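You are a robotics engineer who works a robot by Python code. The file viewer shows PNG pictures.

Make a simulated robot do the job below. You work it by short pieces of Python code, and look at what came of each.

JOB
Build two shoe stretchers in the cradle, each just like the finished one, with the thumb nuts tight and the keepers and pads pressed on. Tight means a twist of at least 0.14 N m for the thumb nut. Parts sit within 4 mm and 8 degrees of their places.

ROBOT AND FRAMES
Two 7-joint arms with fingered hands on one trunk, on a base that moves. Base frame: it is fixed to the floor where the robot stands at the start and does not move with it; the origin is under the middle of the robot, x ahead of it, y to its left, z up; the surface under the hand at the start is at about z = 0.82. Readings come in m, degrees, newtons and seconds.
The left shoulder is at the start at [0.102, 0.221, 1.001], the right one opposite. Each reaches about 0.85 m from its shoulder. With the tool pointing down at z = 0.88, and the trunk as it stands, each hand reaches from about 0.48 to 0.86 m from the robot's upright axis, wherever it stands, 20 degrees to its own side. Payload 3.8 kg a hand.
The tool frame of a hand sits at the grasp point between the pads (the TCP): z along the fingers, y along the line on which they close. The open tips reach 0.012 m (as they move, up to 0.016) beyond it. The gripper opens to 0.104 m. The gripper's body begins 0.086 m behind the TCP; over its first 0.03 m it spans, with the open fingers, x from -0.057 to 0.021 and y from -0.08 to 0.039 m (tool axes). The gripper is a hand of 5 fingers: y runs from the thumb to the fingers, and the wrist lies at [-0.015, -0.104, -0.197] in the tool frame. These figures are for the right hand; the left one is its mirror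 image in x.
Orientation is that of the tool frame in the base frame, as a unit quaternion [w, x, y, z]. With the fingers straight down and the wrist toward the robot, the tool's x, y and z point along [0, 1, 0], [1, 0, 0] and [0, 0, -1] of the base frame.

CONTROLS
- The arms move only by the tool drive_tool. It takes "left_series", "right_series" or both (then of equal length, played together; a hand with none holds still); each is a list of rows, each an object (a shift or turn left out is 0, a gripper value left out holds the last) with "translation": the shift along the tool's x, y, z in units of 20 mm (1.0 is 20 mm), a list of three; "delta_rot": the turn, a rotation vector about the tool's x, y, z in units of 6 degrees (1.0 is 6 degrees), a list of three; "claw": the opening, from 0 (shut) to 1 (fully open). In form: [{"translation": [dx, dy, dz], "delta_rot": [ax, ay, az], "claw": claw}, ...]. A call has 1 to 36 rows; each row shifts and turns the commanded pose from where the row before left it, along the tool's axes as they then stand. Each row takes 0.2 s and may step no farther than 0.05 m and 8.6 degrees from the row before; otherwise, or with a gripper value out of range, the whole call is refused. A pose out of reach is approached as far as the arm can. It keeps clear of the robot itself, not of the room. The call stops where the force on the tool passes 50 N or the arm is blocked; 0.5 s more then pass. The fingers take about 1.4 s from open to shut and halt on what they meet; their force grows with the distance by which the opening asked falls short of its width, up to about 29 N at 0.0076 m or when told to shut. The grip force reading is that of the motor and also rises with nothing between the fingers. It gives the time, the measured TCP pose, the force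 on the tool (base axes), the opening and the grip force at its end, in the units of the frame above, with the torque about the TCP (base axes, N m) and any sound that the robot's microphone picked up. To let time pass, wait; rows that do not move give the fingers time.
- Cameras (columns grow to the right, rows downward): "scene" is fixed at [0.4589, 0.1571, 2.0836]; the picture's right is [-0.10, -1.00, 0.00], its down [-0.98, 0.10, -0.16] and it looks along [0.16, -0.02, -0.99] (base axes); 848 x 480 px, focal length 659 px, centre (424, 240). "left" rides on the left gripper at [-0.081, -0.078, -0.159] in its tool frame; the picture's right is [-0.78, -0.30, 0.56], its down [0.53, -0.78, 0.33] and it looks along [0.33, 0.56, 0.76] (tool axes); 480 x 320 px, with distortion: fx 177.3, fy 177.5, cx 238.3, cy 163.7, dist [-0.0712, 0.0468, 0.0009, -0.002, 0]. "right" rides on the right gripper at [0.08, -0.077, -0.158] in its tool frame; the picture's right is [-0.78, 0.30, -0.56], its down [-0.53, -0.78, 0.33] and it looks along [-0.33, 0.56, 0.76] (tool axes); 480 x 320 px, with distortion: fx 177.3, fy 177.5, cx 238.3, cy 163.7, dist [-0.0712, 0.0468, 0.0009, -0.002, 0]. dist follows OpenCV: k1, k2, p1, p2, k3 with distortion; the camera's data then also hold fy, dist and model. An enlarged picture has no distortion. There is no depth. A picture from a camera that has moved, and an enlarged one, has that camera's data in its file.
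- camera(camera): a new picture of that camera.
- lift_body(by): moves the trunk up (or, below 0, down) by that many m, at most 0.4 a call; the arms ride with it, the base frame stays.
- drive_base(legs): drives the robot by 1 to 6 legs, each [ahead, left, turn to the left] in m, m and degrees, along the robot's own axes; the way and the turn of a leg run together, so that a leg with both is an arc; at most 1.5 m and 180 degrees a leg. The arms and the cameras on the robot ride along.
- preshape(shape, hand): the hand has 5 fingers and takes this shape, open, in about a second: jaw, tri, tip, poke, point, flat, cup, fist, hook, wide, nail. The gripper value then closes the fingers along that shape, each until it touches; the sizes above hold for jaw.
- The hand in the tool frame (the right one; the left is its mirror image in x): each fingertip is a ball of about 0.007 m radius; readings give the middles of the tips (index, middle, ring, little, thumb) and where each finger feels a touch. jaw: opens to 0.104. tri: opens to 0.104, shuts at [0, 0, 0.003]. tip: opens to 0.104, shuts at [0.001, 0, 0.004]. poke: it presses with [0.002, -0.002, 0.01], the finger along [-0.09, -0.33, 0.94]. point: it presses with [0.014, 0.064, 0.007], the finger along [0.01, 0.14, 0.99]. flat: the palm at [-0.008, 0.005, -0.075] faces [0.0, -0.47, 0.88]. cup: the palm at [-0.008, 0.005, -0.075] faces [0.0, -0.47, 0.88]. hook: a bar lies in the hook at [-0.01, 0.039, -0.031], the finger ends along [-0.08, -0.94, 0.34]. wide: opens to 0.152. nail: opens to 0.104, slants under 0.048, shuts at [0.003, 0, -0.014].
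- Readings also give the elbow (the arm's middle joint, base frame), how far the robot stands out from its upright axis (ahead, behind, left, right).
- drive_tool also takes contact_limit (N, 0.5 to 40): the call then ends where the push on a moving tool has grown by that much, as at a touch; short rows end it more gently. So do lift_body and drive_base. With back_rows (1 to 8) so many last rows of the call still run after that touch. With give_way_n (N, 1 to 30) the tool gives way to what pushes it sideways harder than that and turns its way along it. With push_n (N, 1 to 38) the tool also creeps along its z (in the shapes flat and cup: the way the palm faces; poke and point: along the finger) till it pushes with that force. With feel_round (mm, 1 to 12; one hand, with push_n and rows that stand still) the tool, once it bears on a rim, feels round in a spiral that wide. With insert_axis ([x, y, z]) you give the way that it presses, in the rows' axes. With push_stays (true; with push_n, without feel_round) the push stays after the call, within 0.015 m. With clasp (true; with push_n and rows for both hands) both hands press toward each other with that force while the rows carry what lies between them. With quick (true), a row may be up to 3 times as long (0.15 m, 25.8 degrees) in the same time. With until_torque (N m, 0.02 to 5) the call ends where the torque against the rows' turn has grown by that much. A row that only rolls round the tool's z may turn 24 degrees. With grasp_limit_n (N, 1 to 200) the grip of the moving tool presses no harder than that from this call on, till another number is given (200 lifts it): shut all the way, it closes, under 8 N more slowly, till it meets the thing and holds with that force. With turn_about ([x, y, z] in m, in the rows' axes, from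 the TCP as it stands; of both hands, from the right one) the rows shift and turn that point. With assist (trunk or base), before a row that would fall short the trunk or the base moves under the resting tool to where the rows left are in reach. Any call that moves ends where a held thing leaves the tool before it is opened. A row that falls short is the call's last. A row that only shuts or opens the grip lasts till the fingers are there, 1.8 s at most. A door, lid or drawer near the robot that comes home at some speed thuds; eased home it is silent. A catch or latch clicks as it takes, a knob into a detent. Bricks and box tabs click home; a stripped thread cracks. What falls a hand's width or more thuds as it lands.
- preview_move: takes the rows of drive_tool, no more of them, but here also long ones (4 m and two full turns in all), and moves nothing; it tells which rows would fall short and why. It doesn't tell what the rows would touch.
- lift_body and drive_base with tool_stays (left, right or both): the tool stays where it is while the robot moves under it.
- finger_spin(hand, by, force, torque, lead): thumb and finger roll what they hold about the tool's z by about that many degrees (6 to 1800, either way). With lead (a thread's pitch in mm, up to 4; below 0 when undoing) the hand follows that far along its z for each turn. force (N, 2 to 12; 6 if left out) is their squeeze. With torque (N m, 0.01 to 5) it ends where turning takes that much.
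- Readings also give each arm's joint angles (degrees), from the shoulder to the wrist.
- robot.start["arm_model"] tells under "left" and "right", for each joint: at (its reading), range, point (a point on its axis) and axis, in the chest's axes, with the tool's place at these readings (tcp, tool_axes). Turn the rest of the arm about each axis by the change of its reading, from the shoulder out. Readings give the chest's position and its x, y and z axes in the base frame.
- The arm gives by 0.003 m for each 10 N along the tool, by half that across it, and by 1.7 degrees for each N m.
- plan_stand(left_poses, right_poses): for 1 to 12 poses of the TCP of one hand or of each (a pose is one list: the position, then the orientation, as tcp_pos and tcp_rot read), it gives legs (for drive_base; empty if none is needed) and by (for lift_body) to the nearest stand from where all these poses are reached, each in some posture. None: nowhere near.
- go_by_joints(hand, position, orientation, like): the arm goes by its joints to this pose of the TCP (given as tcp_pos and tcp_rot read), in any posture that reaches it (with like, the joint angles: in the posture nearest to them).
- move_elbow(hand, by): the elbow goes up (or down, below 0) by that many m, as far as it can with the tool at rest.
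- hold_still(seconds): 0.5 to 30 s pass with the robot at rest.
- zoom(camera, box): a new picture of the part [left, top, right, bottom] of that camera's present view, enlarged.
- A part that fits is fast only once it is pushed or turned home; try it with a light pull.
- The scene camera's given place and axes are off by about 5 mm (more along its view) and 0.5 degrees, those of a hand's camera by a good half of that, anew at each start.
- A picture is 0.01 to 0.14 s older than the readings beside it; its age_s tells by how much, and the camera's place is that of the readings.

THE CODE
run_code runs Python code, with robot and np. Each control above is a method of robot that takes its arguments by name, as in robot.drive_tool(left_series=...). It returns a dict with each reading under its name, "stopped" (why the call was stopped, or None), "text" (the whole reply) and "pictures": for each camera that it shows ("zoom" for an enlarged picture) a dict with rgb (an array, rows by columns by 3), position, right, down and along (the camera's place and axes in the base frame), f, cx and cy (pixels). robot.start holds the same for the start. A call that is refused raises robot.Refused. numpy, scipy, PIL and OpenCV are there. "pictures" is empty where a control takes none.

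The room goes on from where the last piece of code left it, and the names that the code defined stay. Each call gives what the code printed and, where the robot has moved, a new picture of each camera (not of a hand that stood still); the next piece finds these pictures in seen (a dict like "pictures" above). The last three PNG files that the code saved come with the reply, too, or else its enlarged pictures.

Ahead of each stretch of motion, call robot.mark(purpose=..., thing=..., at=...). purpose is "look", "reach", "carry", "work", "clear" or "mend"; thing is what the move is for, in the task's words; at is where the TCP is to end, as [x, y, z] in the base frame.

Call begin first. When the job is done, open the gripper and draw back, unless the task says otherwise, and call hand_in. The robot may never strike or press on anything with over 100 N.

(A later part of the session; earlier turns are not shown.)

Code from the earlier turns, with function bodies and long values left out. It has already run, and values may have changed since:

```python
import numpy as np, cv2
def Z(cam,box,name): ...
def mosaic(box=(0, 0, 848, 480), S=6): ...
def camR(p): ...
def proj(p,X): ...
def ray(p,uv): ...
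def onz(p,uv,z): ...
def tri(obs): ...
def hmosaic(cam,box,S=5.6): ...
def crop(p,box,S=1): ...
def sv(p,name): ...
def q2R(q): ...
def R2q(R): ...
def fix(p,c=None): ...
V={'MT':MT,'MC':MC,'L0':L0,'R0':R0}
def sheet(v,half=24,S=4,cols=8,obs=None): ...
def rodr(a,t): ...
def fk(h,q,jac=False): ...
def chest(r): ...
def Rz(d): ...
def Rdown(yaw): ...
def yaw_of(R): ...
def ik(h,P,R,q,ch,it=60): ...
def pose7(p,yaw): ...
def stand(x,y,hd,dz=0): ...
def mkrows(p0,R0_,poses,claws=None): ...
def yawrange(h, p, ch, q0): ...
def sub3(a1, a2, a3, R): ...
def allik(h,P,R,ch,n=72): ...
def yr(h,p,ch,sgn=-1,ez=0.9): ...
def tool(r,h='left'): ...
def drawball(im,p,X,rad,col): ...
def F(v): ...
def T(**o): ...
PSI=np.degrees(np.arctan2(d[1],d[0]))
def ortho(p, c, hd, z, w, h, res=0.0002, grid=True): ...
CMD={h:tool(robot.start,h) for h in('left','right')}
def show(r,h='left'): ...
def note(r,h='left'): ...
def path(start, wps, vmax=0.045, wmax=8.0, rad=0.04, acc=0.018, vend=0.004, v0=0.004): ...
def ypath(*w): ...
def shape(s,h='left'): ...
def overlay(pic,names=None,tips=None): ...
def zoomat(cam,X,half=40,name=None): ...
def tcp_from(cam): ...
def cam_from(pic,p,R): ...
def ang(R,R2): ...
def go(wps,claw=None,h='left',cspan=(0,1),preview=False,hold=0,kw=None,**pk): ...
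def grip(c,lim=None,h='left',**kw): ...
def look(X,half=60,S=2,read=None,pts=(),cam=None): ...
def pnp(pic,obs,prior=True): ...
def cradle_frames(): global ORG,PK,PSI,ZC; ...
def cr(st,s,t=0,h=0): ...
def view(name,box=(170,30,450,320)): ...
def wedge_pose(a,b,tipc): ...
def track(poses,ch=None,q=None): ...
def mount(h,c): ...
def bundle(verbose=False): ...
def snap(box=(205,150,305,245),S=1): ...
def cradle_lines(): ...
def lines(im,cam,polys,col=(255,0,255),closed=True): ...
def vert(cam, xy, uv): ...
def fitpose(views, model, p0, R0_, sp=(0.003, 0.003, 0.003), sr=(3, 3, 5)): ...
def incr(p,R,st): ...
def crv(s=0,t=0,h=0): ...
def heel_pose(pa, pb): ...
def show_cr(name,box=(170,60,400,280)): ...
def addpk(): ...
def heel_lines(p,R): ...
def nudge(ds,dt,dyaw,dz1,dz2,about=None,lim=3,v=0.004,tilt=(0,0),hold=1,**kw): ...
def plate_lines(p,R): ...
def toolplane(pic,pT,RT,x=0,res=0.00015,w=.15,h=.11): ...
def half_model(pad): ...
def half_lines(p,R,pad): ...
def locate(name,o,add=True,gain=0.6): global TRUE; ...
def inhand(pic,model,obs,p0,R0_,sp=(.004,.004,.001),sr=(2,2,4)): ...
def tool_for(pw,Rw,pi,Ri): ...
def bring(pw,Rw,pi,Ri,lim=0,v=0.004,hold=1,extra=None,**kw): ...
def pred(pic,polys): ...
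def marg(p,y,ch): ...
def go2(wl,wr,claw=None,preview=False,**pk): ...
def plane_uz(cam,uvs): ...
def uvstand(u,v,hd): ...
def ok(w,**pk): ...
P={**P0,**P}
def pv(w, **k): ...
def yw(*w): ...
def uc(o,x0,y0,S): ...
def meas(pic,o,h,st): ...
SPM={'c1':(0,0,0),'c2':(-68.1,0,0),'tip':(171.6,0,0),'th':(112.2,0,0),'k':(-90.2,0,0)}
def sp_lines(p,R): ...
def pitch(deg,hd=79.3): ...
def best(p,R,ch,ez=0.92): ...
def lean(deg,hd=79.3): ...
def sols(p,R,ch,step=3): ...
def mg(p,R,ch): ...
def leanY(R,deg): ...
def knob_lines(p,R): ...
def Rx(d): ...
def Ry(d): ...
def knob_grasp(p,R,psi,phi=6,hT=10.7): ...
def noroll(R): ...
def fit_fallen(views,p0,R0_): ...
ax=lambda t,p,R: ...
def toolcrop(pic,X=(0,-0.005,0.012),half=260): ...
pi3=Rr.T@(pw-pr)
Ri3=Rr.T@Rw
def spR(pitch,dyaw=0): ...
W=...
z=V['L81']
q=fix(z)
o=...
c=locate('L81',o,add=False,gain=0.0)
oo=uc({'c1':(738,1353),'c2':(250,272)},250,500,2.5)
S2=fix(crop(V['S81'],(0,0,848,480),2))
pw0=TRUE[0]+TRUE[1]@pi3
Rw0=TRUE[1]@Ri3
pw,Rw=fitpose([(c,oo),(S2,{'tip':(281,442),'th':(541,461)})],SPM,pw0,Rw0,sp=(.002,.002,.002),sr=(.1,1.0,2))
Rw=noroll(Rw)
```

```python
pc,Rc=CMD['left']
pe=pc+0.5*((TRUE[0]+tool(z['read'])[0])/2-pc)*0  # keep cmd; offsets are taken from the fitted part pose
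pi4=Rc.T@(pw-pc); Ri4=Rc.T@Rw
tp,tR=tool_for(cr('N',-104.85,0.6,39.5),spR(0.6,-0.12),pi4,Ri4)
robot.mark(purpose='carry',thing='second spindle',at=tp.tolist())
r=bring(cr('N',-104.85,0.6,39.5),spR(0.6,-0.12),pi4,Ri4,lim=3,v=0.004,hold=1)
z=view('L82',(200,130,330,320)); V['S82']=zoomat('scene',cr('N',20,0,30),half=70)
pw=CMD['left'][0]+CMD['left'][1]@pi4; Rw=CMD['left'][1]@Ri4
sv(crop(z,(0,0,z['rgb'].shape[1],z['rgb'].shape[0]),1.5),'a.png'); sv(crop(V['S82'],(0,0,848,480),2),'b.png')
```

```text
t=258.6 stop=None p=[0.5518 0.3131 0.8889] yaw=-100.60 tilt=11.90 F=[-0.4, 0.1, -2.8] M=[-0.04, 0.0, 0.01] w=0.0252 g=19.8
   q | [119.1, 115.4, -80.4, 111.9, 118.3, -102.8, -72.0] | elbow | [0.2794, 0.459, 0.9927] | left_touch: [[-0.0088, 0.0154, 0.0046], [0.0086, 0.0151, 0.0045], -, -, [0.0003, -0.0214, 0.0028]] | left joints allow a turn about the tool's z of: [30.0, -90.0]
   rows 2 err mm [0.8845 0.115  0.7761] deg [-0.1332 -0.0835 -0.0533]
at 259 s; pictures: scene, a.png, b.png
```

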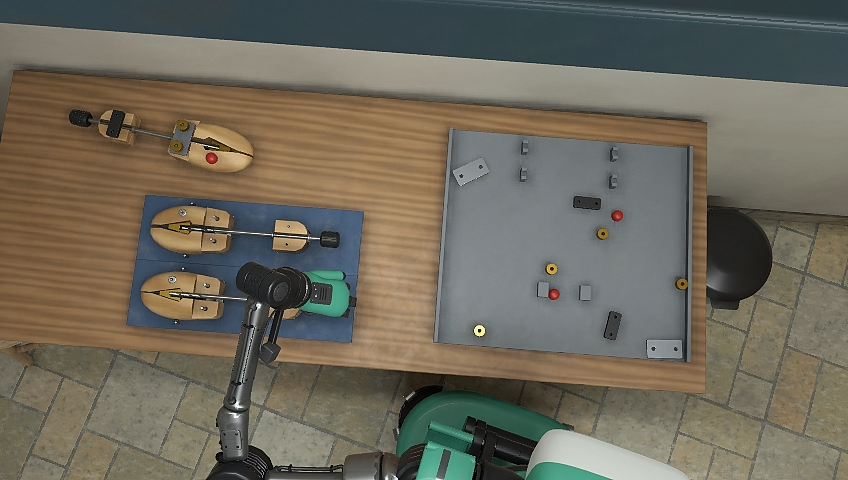

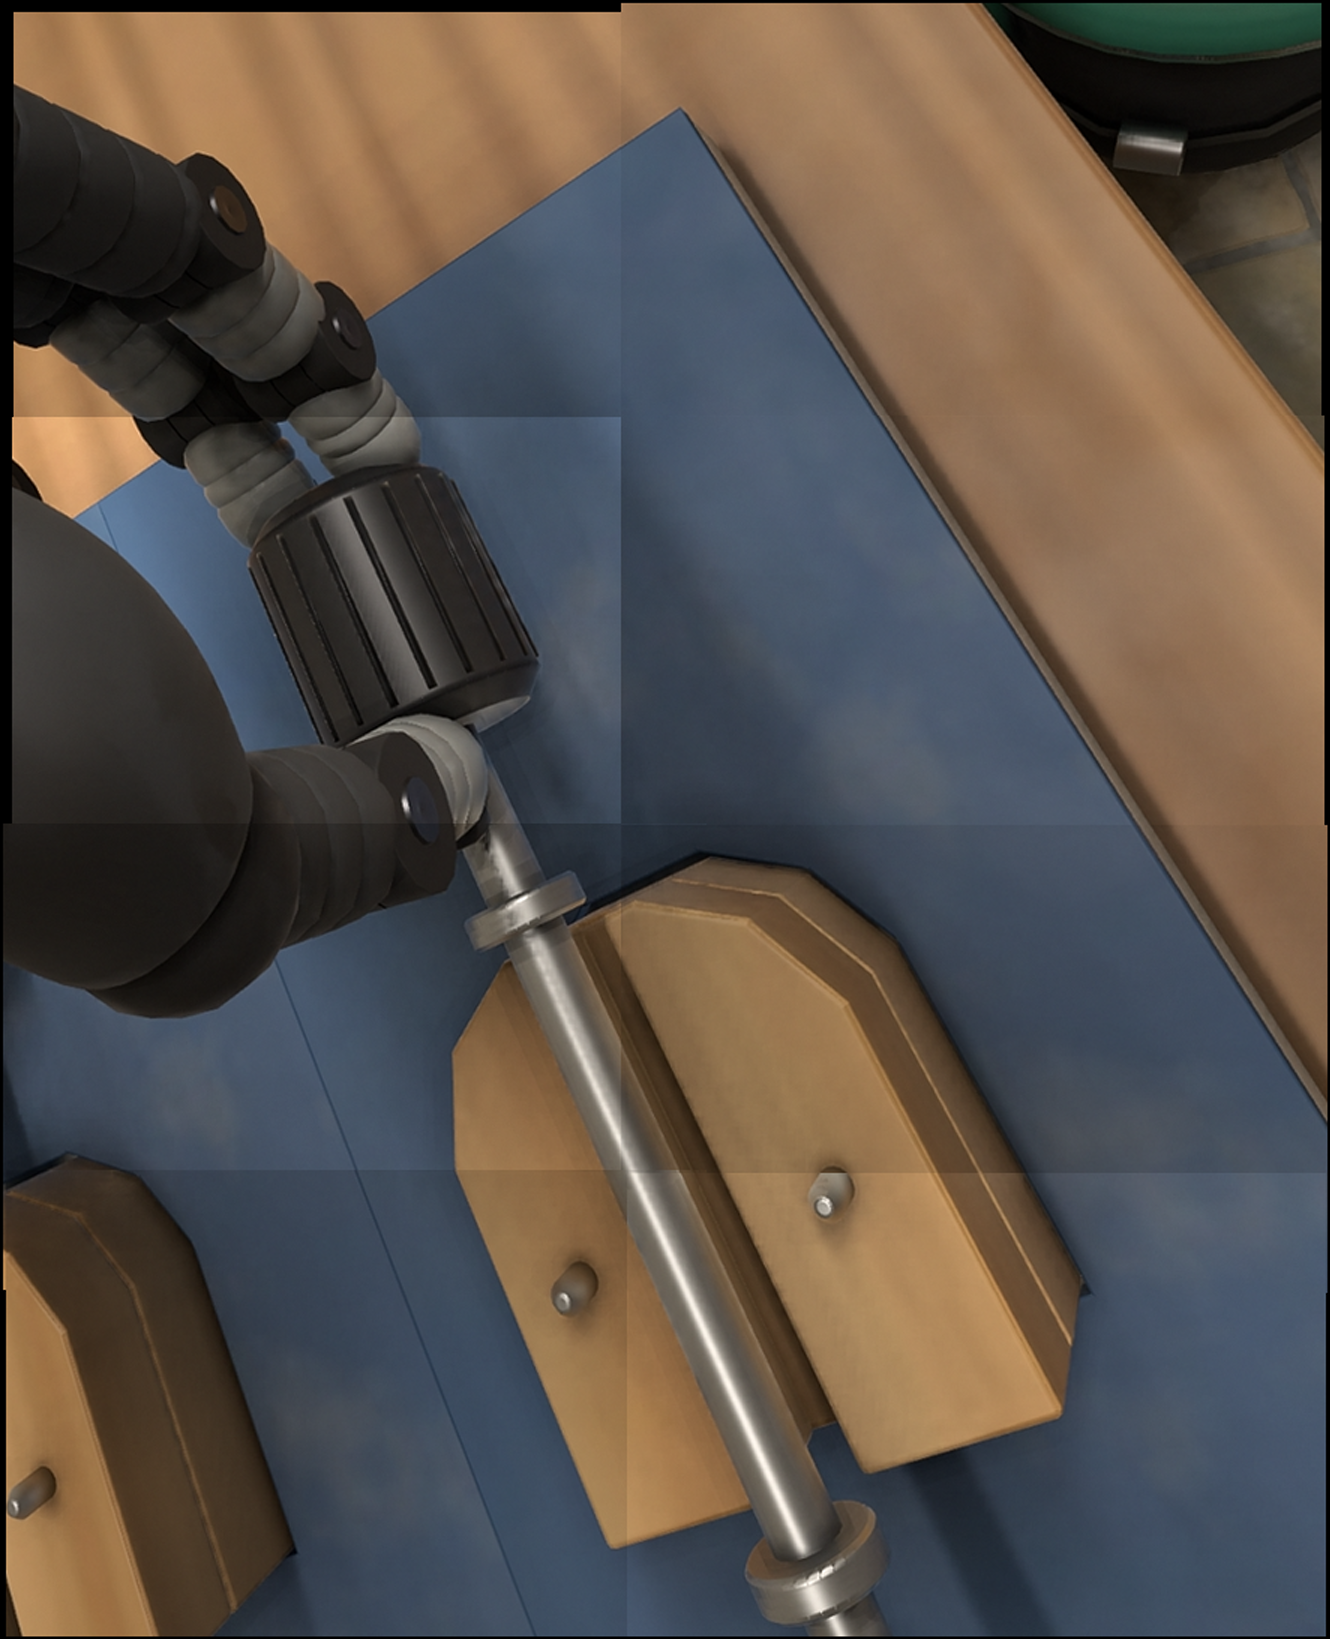

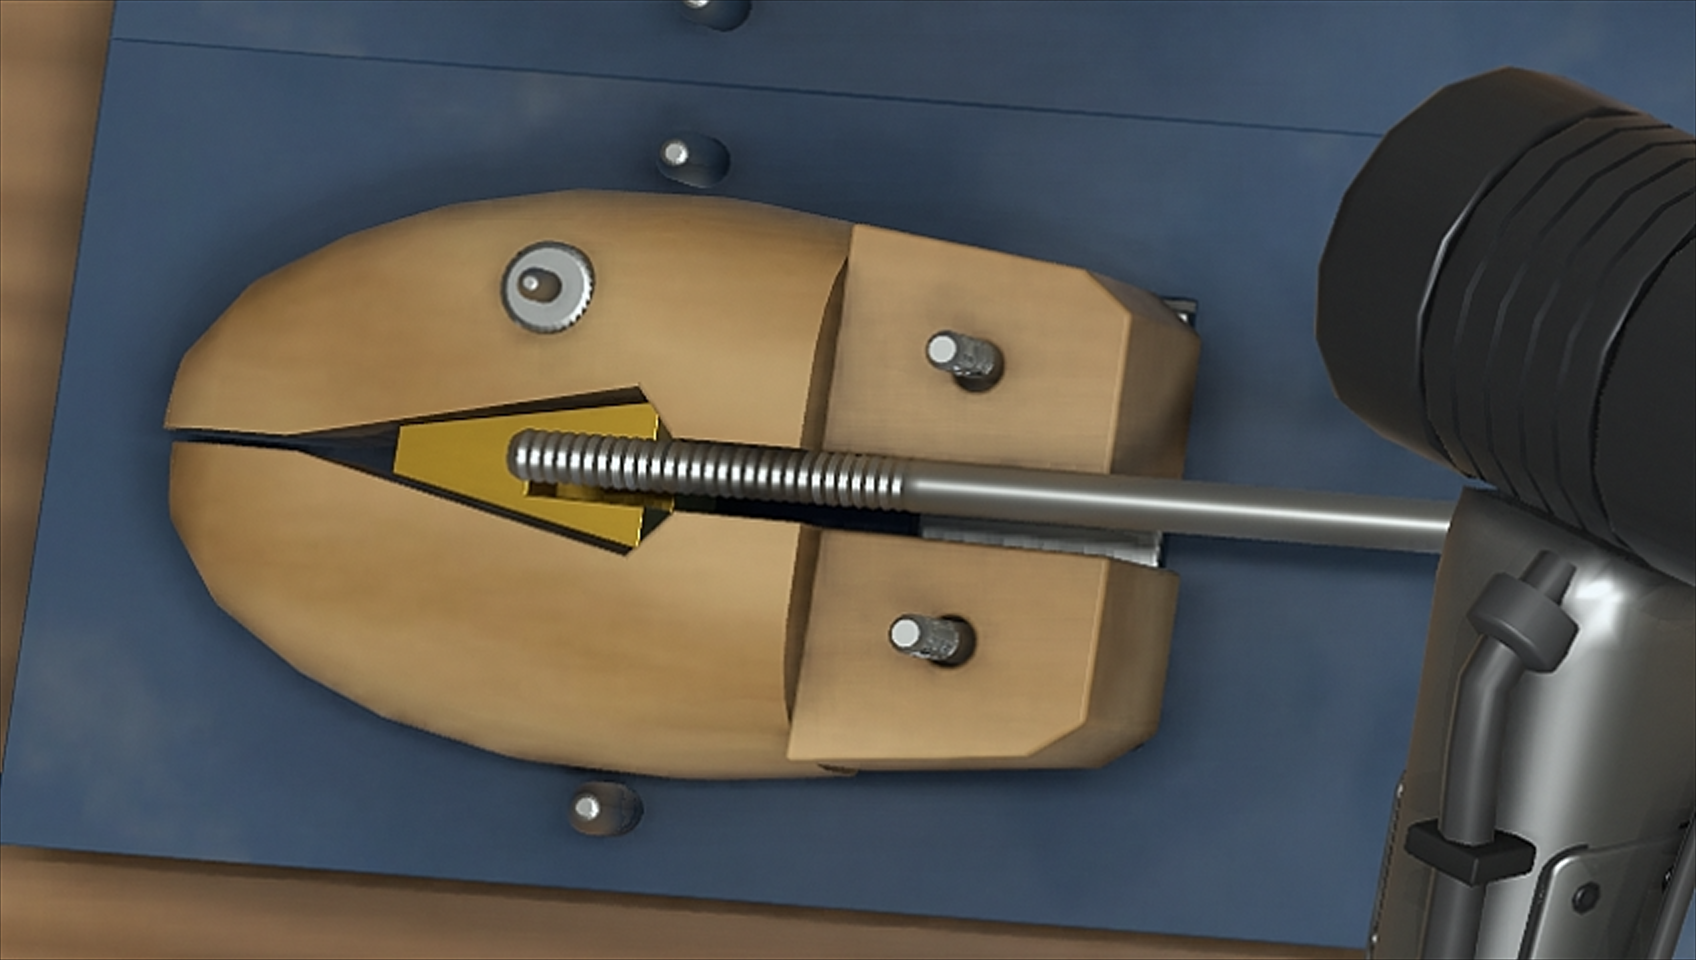

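```python
o=uc({'pinNl':(823,1207),'pinNr':(563,1301),'Nh7':(1093,1293),'Nh4':(700,849),'hN_fl':(1062,1414),'hN_gfl':(870,1473),'hN_fr':(611,1549),'cNR':(680,107),'seamR':(100,501),'pinFl':(14,1505),'Fh7':(297,1553)},0,0,1.5)
c=locate('L82',o,add=False,gain=0.0)
oo=uc({'c1':(817,1564),'c2':(526,912),'kc':(395,610)},0,0,1.5)
S2=fix(crop(V['S82'],(0,0,848,480),2))
pw,Rw=fitpose([(c,oo),(S2,{'tip':(508,454),'th':(905,487)})],SPM,pw,Rw,sp=(.002,.002,.001),sr=(.1,0.7,2))
Rw=noroll(Rw); print(incr(pw,Rw,'N'),'tip',incr(pw+Rw@[.1716,0,0],Rw,'N')[0])
S2r=crop(V['S82'],(0,0,848,480),2)
meas(S2r,{'gap_r_front':(675,440),'gap_l_front':(674,511),'gap_r_neck':(801,448),'gap_l_neck':(799,524)},45,'N')
meas(S2r,{'gap_r':(1109,473),'gap_l':(1105,560),'gap_r2':(820,449),'gap_l2':(817,531)},37.7,'N')
meas(S2r,{'slot_l_front':(523,495),'slot_l_rear':(644,510),'w1':(399,425),'w2':(394,473),'w3':(655,404),'w4':(638,546)},32,'N')
```

```text
pnp res [1.3, -1.1, 0.0, -1.5, 0.0, 2.8, 0.8, 3.1, 2.2, -0.3, -4.7, 0.3, -0.8, -2.9, -1.2, 0.4, -0.9, -0.3, 0.4, 0.4, -0.0, 0.7] d [-0.1489 -0.3762  1.6803] [-0.1527 -0.0773 -0.0373]
  vision tcp [0.5519 0.3136 0.8882] yaw -100.45 minus cmd [1.0068 0.6483 0.0611] [-0.1929 -0.2107  0.0654] minus reading [ 0.1223  0.5333 -0.715 ]
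fit res [1.4, 3.3, 0.3, -1.4, -0.5, 1.5, 0.8, 0.3, 2.1, -0.5]
  shift [ 0.4696 -0.4643  1.7809] turn [ 0.1301 -1.9145 -0.1221] sd [0.24 0.16 0.53] [0.15 1.26 0.08]
(array([-105.22,    0.05,   41.28]), array([-0.  , -1.09, -0.21])) tip [66.35 -0.59 44.54]
gap_r_front [41.79 -4.57 45.  ]; gap_l_front [40.53  5.96 45.  ]; gap_r_neck [22.93 -4.8  45.  ]; gap_l_neck [21.75  6.48 45.  ]; 
gap_r [-21.05  -4.96  37.7 ]; gap_l [-22.08   8.05  37.7 ]; gap_r2 [22.58 -5.26 37.7 ]; gap_l2 [21.43  6.99 37.7 ]; 
slot_l_front [68.15  4.71 32.  ]; slot_l_rear [49.72  5.58 32.  ]; w1 [88.19 -4.36 32.  ]; w2 [87.94  2.89 32.  ]; w3 [ 50.2  -10.43  32.  ]; w4 [49.89 11.02 32.  ];
at 259 s; pictures: none, as the robot has not moved
```

```python
pc,Rc=CMD['left']
pi4=Rc.T@(pw-pc); Ri4=Rc.T@Rw
W=[tool_for(cr('N',-104.9,0.5,38),spR(0.4,-0.08),pi4,Ri4),tool_for(cr('N',-104.9,0.5,19.5),spR(0.2,-0.08),pi4,Ri4)]
robot.mark(purpose='carry',thing='second spindle',at=W[-1][0].tolist())
r=go(W,kw={'contact_limit':3},vmax=0.003,wmax=1.0,rad=0.001,hold=2,vend=0.002)
p,R=tool(r); print(incr(p+R@pi4,R@Ri4,'N'))
z=view('L83',(200,130,330,320)); V['S83']=zoomat('scene',cr('N',20,0,30),half=70)
sv(crop(z,(0,0,z['rgb'].shape[1],z['rgb'].shape[0]),1.5),'a.png'); sv(crop(V['S83'],(0,0,848,480),2),'b.png')
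```

```text
t=261.0 stop=stopped in row 9 (left hand): the force on the tool changed by as much as was asked; the commanded pose now lies on the row's line, as far along as the tool got p=[0.55   0.3134 0.87  ] yaw=-100.58 tilt=11.09 F=[0.7, -0.7, -1.3] M=[-0.07, -0.01, 0.03] w=0.0252 g=20.5
   q | [118.1, 116.9, -82.9, 112.7, 117.9, -99.9, -74.0] | elbow | [0.2712, 0.4566, 0.9894] | left_mean force: [0.34, 0.09, 1.56] | left_touch: [[-0.0082, 0.0153, 0.0051], [0.0091, 0.0147, 0.0049], -, -, [-0.0002, -0.0209, 0.0042]] | right_mean force: [0.05, 0.16, -0.19] | left joints allow a turn about the tool's z of: [110.0, -80.0] | stopped in row 9 (left hand): the force on the tool changed by as much as was asked; the commanded pose now lies on the row's line, as far along as the tool got
   rows 9 err mm [-0.8158 -0.0556  1.9319] deg [-0.068  -0.1765 -0.1843]
(array([-105.11,    0.9 ,   21.37]), array([-0.19, -0.17, -0.26]))
at 261 s; pictures: scene, left, a.png, b.png
```

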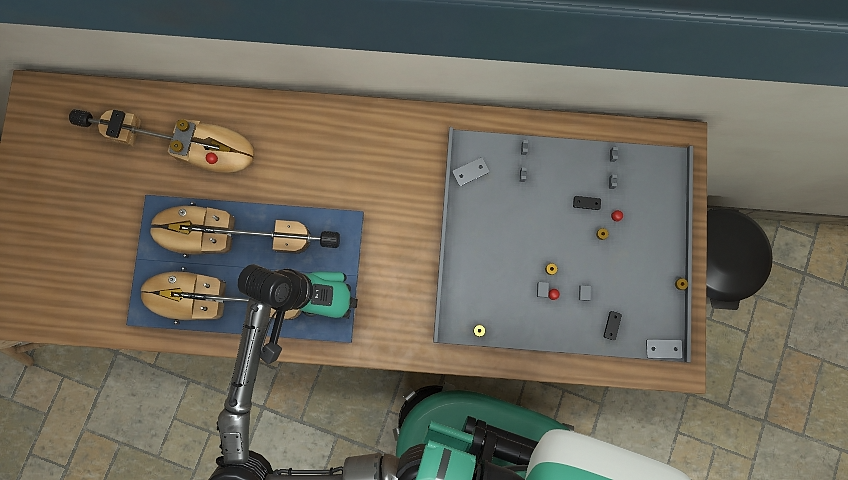

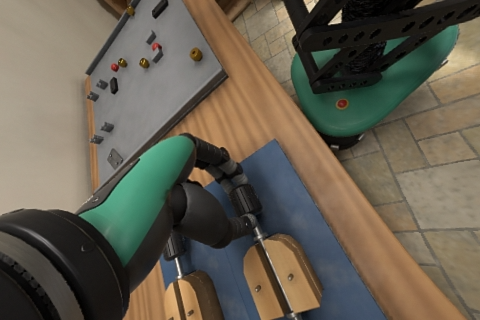

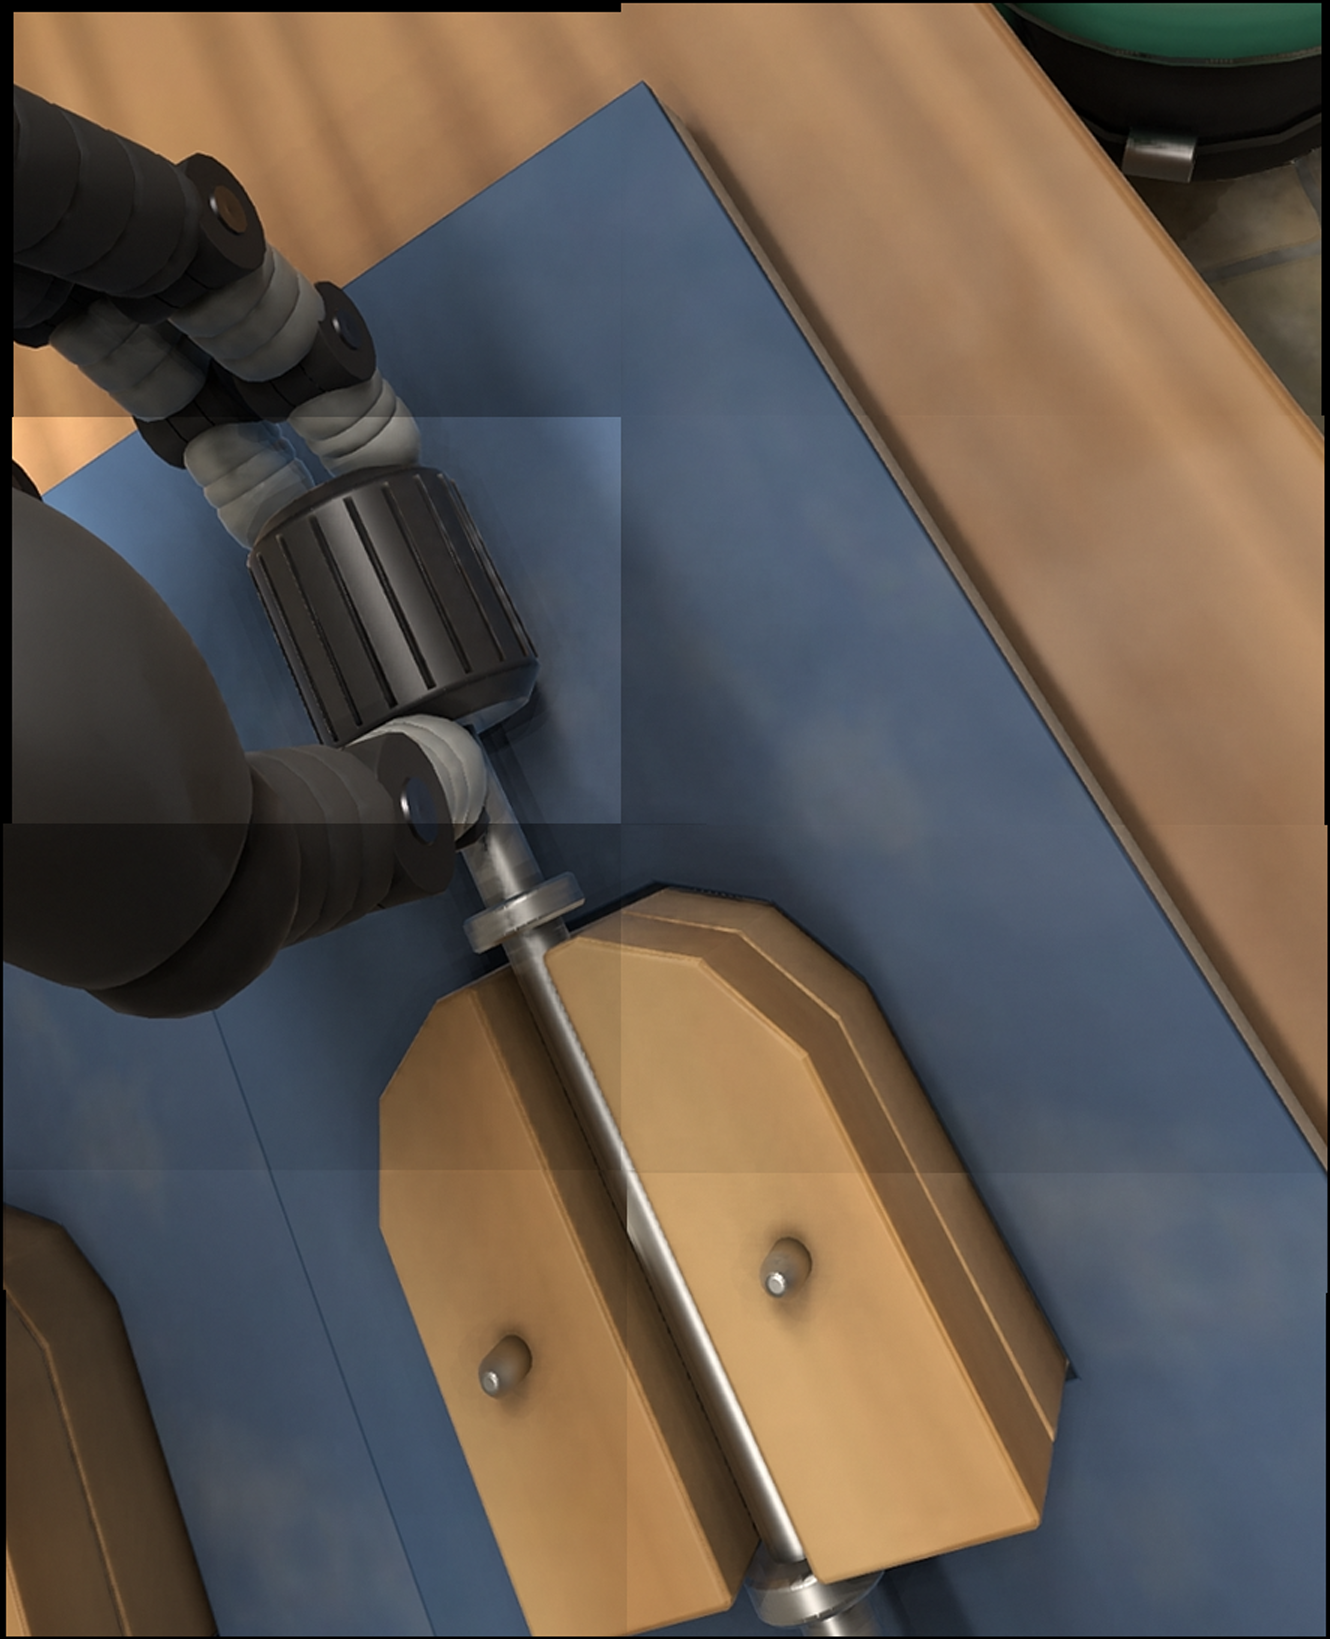

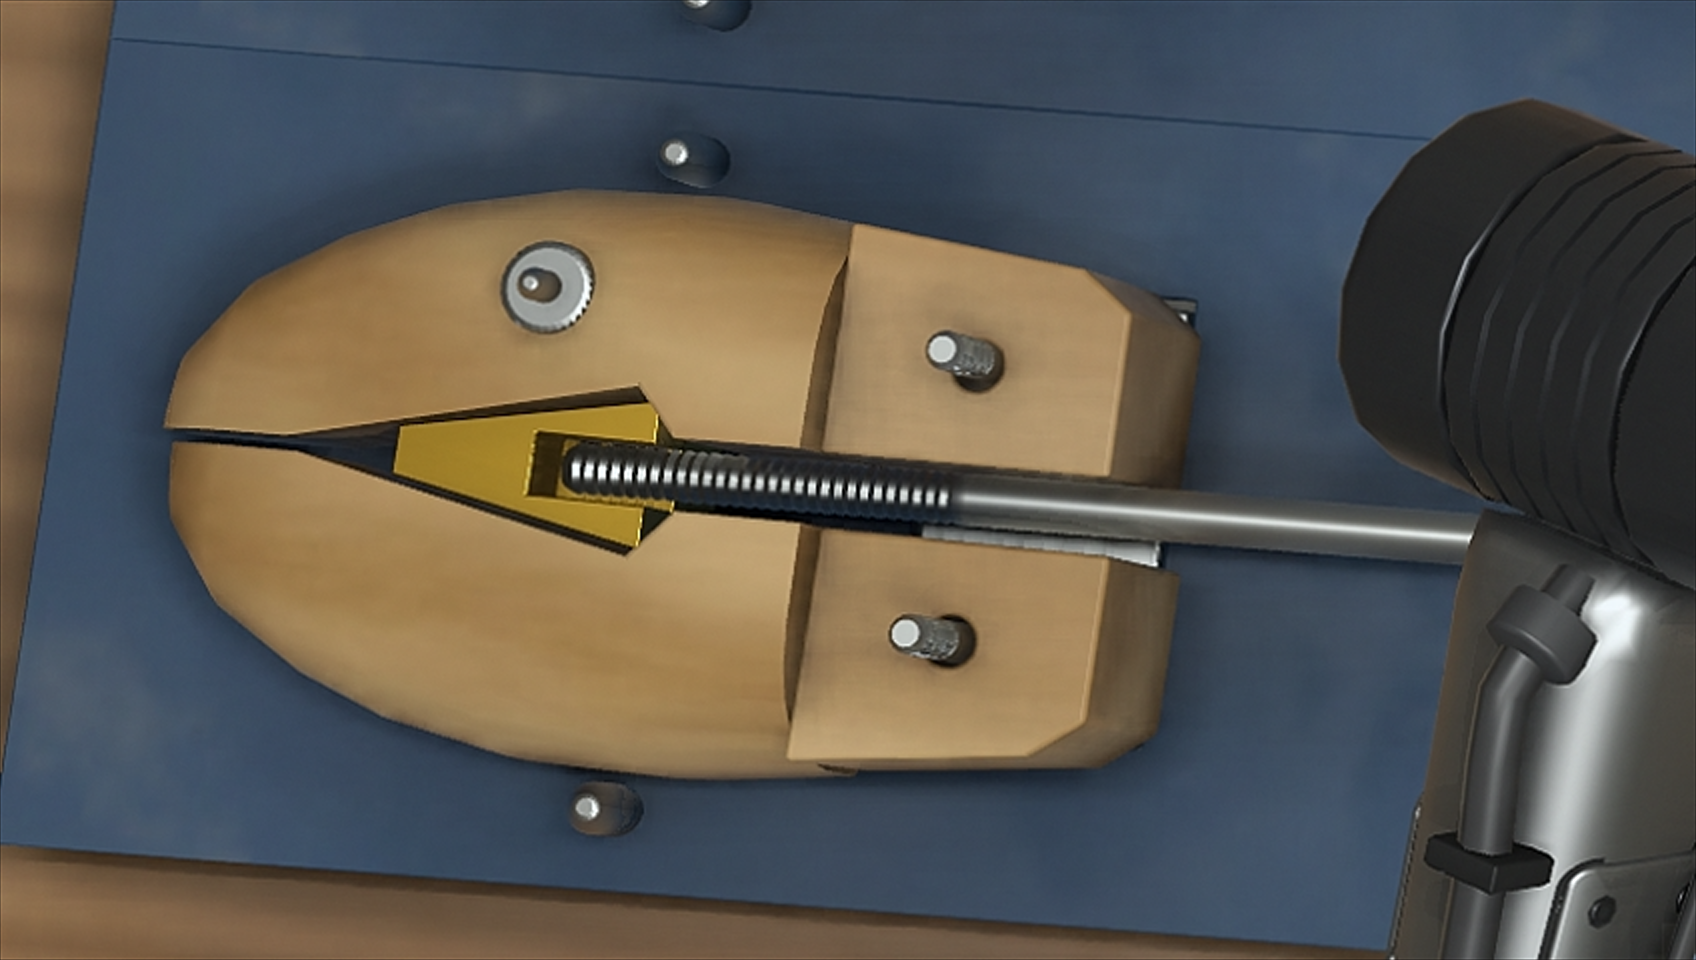

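```python
for k in ['k1a','k1b','k2a','k2b','s1a','s1b','s2a','s2b','n1','n2','n3','n4','padF']: print(k,P[k])
print([k for k in P])
a=zoomat('scene',np.array([0.875,0.60,0.86]),half=70); b=zoomat('scene',np.array([0.89,0.71,0.86]),half=70)
sv(np.vstack([crop(a,(0,0,848,480),1.8)['rgb'],crop(b,(0,0,848,480),1.8)['rgb']]),'a.png')
a=zoomat('scene',np.array([0.67,-0.22,0.83]),half=70); b=zoomat('scene',np.array([0.47,-0.19,0.83]),half=100)
V['ST1']=a; V['ST2']=b
sv(np.vstack([crop(a,(0,0,848,480),1.8)['rgb'],crop(b,(0,0,848,480),1.8)['rgb']]),'b.png')
```

```text
k1a [ 0.7015 -0.1863  0.8372]
k1b [ 0.6941 -0.2195  0.8373]
k2a [ 0.4743 -0.2221  0.8372]
k2b [ 0.443  -0.2087  0.8372]
s1a [0.7782 0.0334 0.832 ]
s1b [ 0.7921 -0.0062  0.832 ]
s2a [ 0.4079 -0.2854  0.832 ]
s2b [ 0.4024 -0.3272  0.832 ]
n1 [0.4769 0.0362 0.844 ]
n2 [ 0.5768 -0.1142  0.844 ]
n3 [ 0.6333 -0.2215  0.844 ]
n4 [ 0.5216 -0.3561  0.844 ]
padF [0.7533 0.5611 0.8845]
['s1a', 's1b', 'p1far', 'p1near', 'p1c1', 'p1c2', 'p1c3', 'p1c4', 'h1a', 'h1b', 'Ahole', 'Astud', 'Bhole', 'Bstud', 'n1', 'n2', 'n3', 'n4', 'k1a', 'k1b', 'k2a', 'k2b', 's2a', 'p2far', 'p2near', 'p2c3', 'p2c4', 'h2a', 'h2b', 'cFR', 'cNR', 'cNL', 'pkN1', 'pkN2', 'pkN3', 'pkN4', 'w1a', 'w1b', 'w2a', 'w2b', 'w2c', 'w2d', 'q1near', 'q1far', 'q1c3', 'q1c4', 'Fp0', 'Fp1', 'Fp2', 'Fp3', 'Fw0', 'Fw1', 'Fw2', 'Fw3', 'Fh0', 'Fh7', 'Nh0', 'Nh7', 'Nh1', 'Nw1', 'Nw2', 'post0', 'post1', 'post2', 'post3', 'mn1', 'mn2', 'Fh1', 'Fh2', 'Fh3', 'Fh4', 'Fh5', 'Fh6', 'Np0', 'Np1', 'Np2', 'Np3', 'Nw0', 'Nw3', 'Nh2', 'Nh3', 'Nh4', 'Nh5', 'Nh6', 'w1c', 'w1d', 'Dhole', 's2b', 'sFl', 'sFr', 'spa1', 'spa2', 'spb1', 'spb2', 'spfa1', 'spfa2', 'spfb1', 'spfb2', 'spa0', 'spb0', 'spat', 'spbt', 'spak', 'spbk', 'spae', 'spbe', 'spfa3', 'spfa4', 'spfb3', 'spfb4', 'padF', 'pinFr',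 'pinFl', 'Chole', 'sNl', 'sNr', 'pinNr', 'pinNl', 'hF_gfr', 'hF_gfl', 'hF_grr', 'hF_grl', 'hF_fr', 'hF_fl', 'hN_gfr', 'hN_gfl', 'hN_grr', 'hN_grl', 'hN_fr', 'hN_fl', 'seamR', 'cNRb']
at 261 s; pictures: a.png, b.png
```

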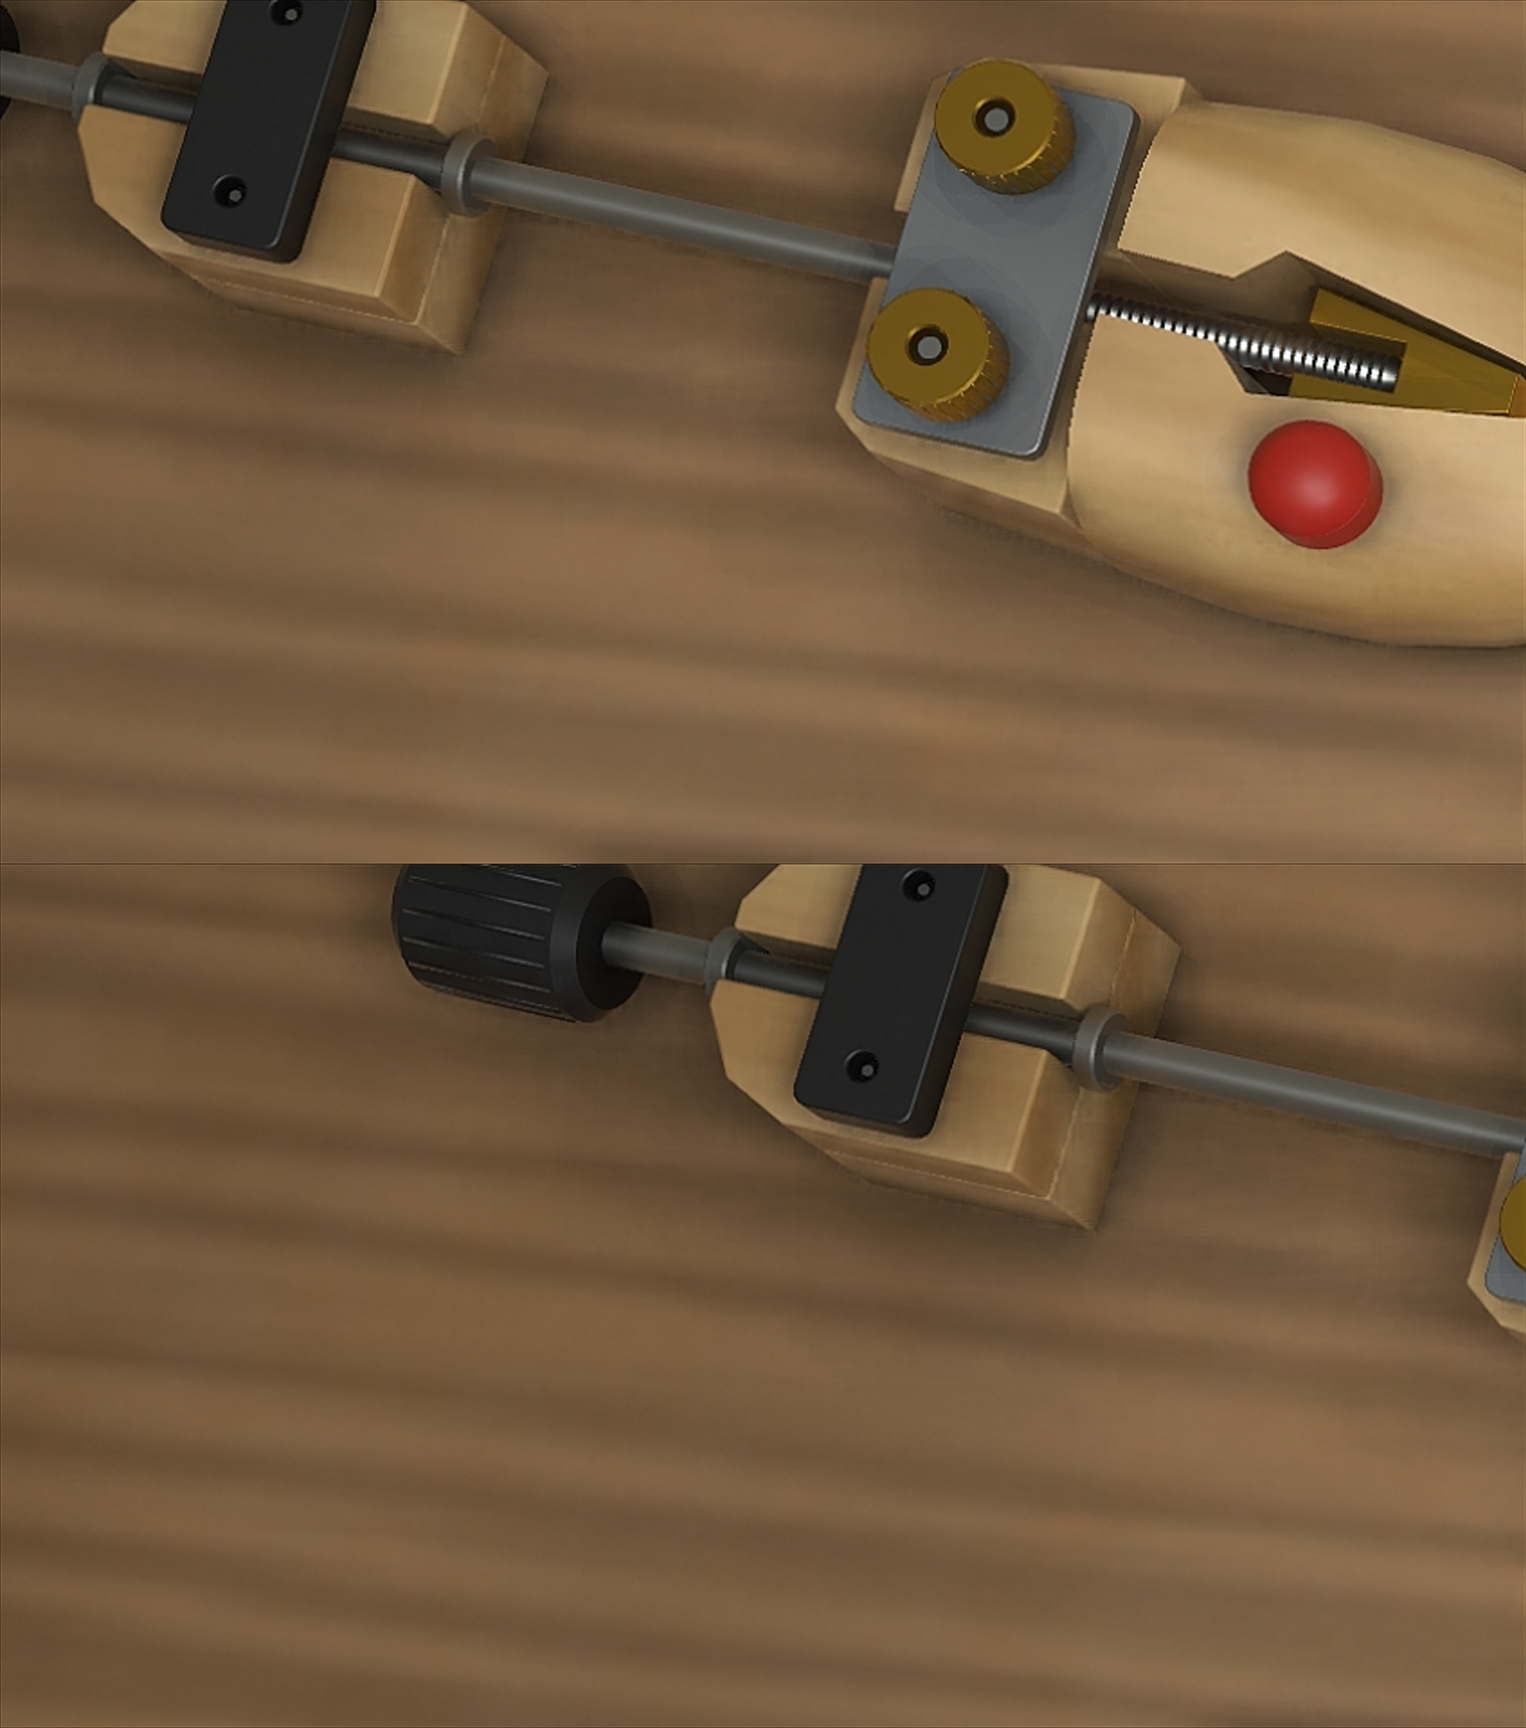

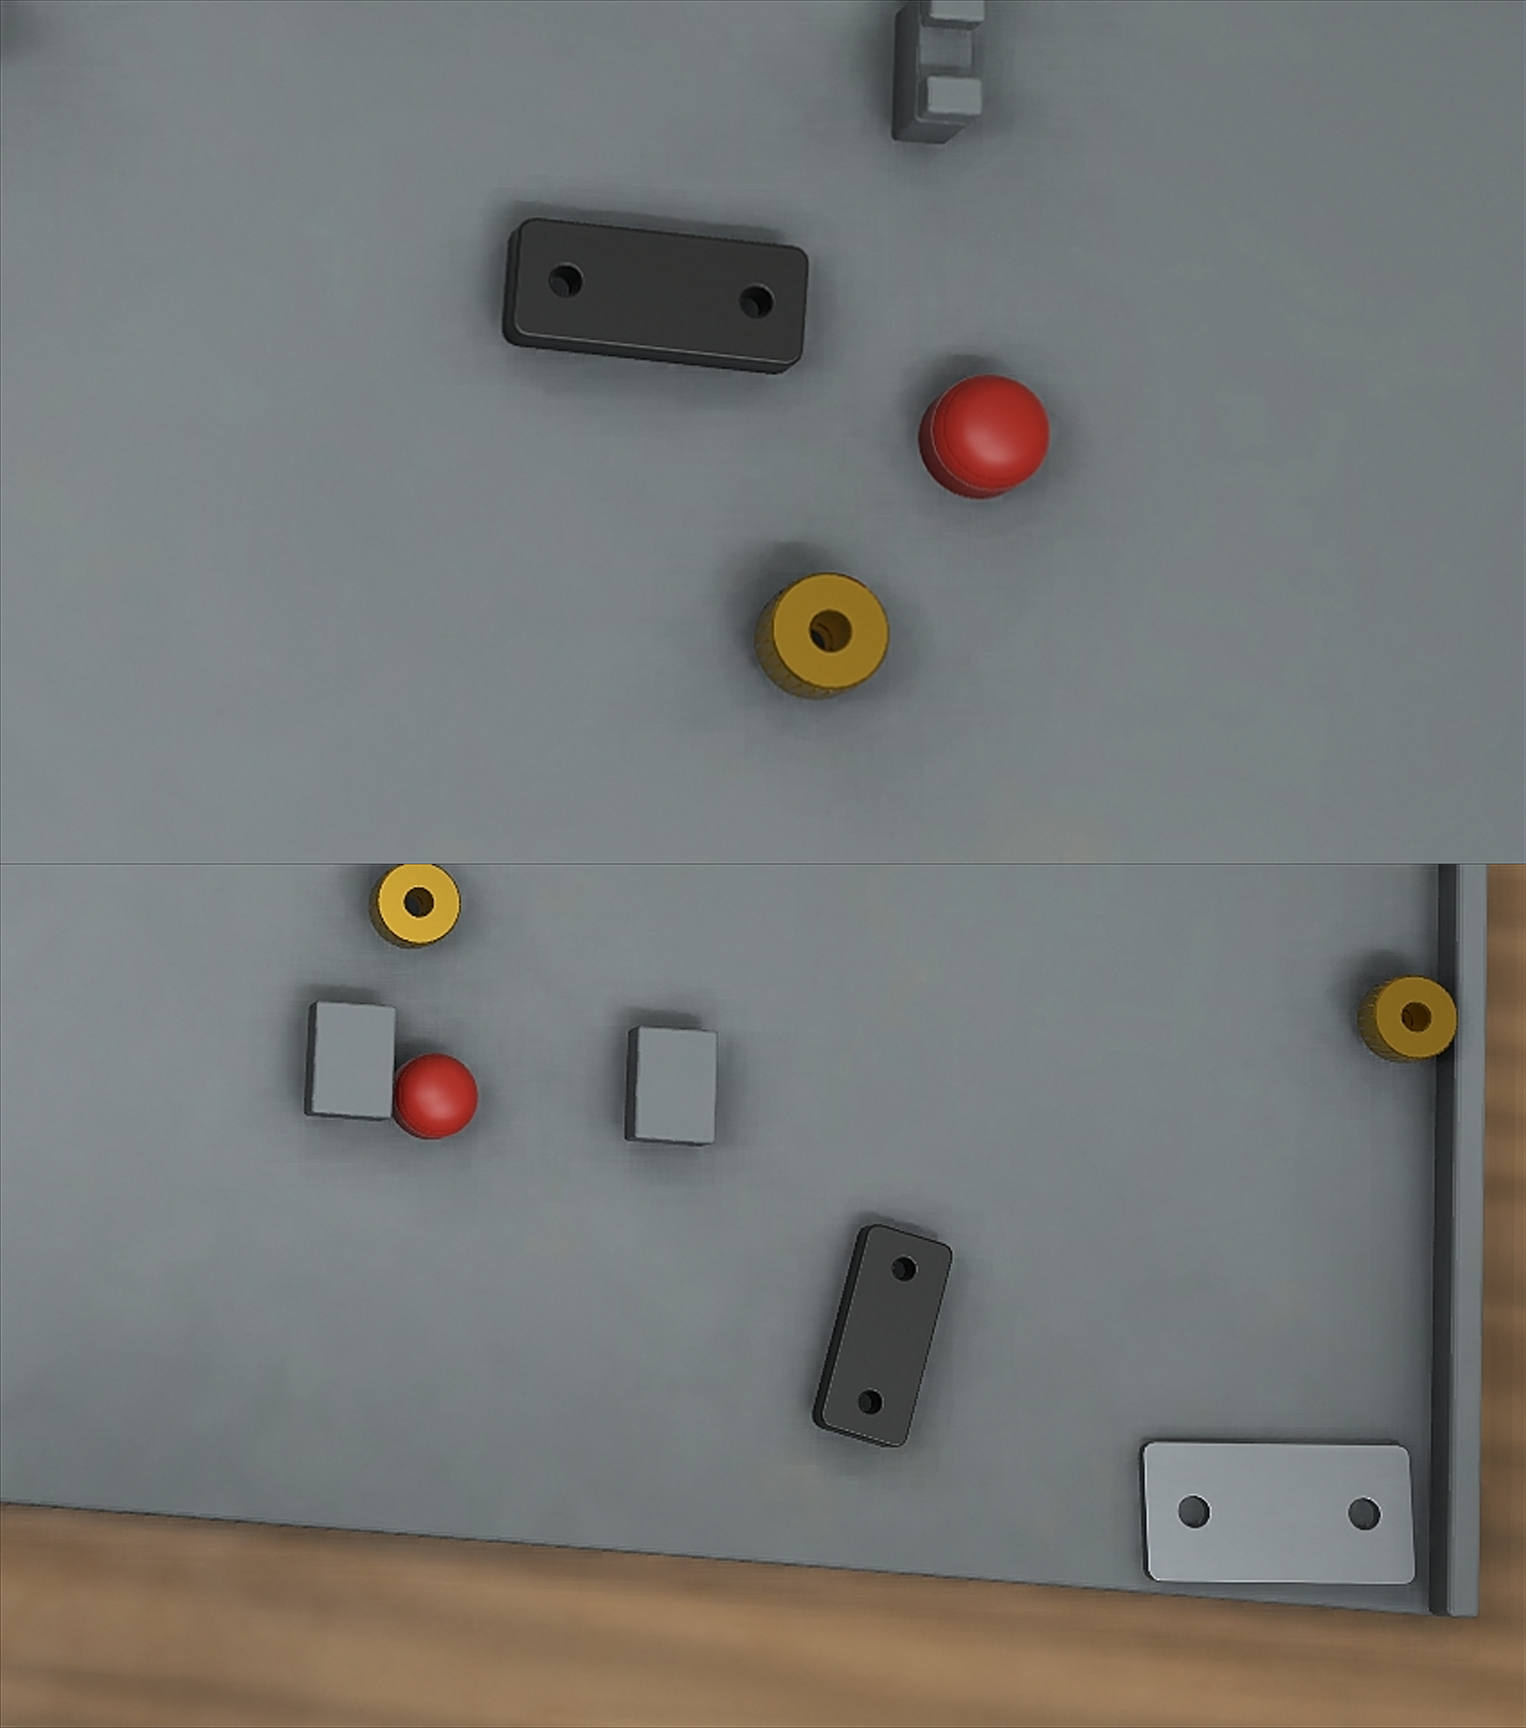

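```python
T1=crop(V['ST1'],(0,0,848,480),1.8); T2=crop(V['ST2'],(0,0,848,480),1.8)
def wz(pic,uv,z): return onz(fix(pic),np.array(uv,float),z)
a=wz(T1,(566,281),.8372); b=wz(T1,(757,301),.8372); print(a,b,np.linalg.norm(a-b))
print('width',np.linalg.norm(wz(T1,(667,230),.8372)-wz(T1,(654,350),.8372)),'len',np.linalg.norm(wz(T1,(516,276),.8372)-wz(T1,(806,306),.8372)))
a=wz(T2,(904,1268-864),.8372); b=wz(T2,(870,1401-864),.8372); print(a,b,np.linalg.norm(a-b))
p,R=CMD['left']
robot.mark(purpose='clear',thing='second spindle',at=(p-R[:,2]*0.055).tolist())
r=grip(0.43)
r=go([(p-R[:,2]*0.055,R)],vmax=0.025,acc=0.008)
K2=(P['k2a']+P['k2b'])/2; d=P['k2a']-P['k2b']; yk2=np.degrees(np.arctan2(d[1],d[0]))-90; print(K2,yk2)
hov=np.r_[K2[:2],0.865]
robot.mark(purpose='reach',thing='keeper',at=hov.tolist())
r=shape('nail')
W=[(np.array([0.52,0.15,0.945]),Rdown(-103)),(np.r_[K2[:2]+[0.003,0.04],0.92],Rdown(yk2)),(hov,Rdown(yk2))]
if ok(W):
    r=go(W,claw=0.31,cspan=(0.1,0.8),hold=2)
    print(r['left_fingertips'],r['left_gripper_width'])
    z=view('L84',(170,60,400,290)); sv(overlay(z,tips=r),'a.png')
```

```text
[ 0.7013 -0.1864  0.8372] [ 0.694  -0.2196  0.8372] 0.03402206430044789
width 0.022003613677441723 len 0.051652232767364414
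[ 0.4744 -0.2221  0.8372] [ 0.4432 -0.2087  0.8372] 0.0339497732781099
t=262.5 stop=None p=[0.5502 0.3133 0.8696] yaw=-100.59 tilt=11.20 F=[-0.3, -0.1, 0.1] M=[0.01, 0.0, 0.04] w=0.0435 g=0.1
   q | [118.0, 116.9, -82.9, 112.7, 117.8, -99.8, -74.0] | elbow | [0.2712, 0.4566, 0.9894] | left_mean force: [-0.04, 0.15, -0.25] | right_mean force: [-0.03, 0.15, 0.0] | left joints allow a turn about the tool's z of: [110.0, -80.0]
   tips [[-0.0077, 0.029, 0.0036], [0.0089, 0.0296, 0.0038], [0.0003, -0.0307, 0.0028]]
t=263.9 stop=None p=[0.5495 0.3013 0.9242] yaw=-100.57 tilt=11.10 F=[0.6, 0.5, -0.1] M=[-0.01, 0.02, 0.0] w=0.0433 g=0.1
   q | [118.7, 112.7, -74.4, 110.9, 121.7, -106.4, -67.5] | elbow | [0.291, 0.458, 1.0005] | left joints allow a turn about the tool's z of: [20.0, -90.0]
   rows 5 err mm [ 1.4712 -1.6744  0.2331] deg [-0.0784 -0.2901 -0.1954]
[ 0.4586 -0.2154  0.8372] -113.0739923543402
t=264.8 stop=None p=[0.5496 0.3015 0.9238] yaw=-100.59 tilt=11.20 F=[0.1, 0.6, 0.2] M=[-0.02, 0.01, 0.02] w=0.104 g=0.1
   q | [118.7, 112.8, -74.4, 110.9, 121.7, -106.4, -67.5] | elbow | [0.291, 0.458, 1.0005]
[[0.0002, 0.0576, 0.0019], [0.0092, -0.0045, -0.0449], [0.0251, -0.0072, -0.0554], [0.0367, -0.0082, -0.0614], [0.0003, -0.0592, 0.0009]]
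15 rows: every row is in reach
t=268.4 stop=None p=[ 0.4562 -0.2156  0.8646] yaw=-113.20 tilt=0.26 F=[0.3, -0.6, -0.3] M=[0.0, 0.0, -0.01] w=0.0323 g=0.1
   q | [115.2, 37.7, -87.5, 112.7, 106.4, -58.1, -15.2] | elbow | [0.5434, 0.2025, 1.0348] | left_mean force: [0.28, 0.02, -0.41] | right_mean force: [0.29, -0.33, -0.45] | left joints allow a turn about the tool's z of: [160.0, -190.0]
   rows 17 err mm [-2.4304 -0.1917 -0.4   ] deg [ 0.2018 -0.1582 -0.1305]
[[-0.0025, 0.0229, -0.0132], [0.0091, -0.0042, -0.0472], [0.0249, -0.0076, -0.0545], [0.0367, -0.0082, -0.0614], [-0.0009, -0.0234, -0.0152]] 0.0323
at 268 s; pictures: scene, left, a.png
```

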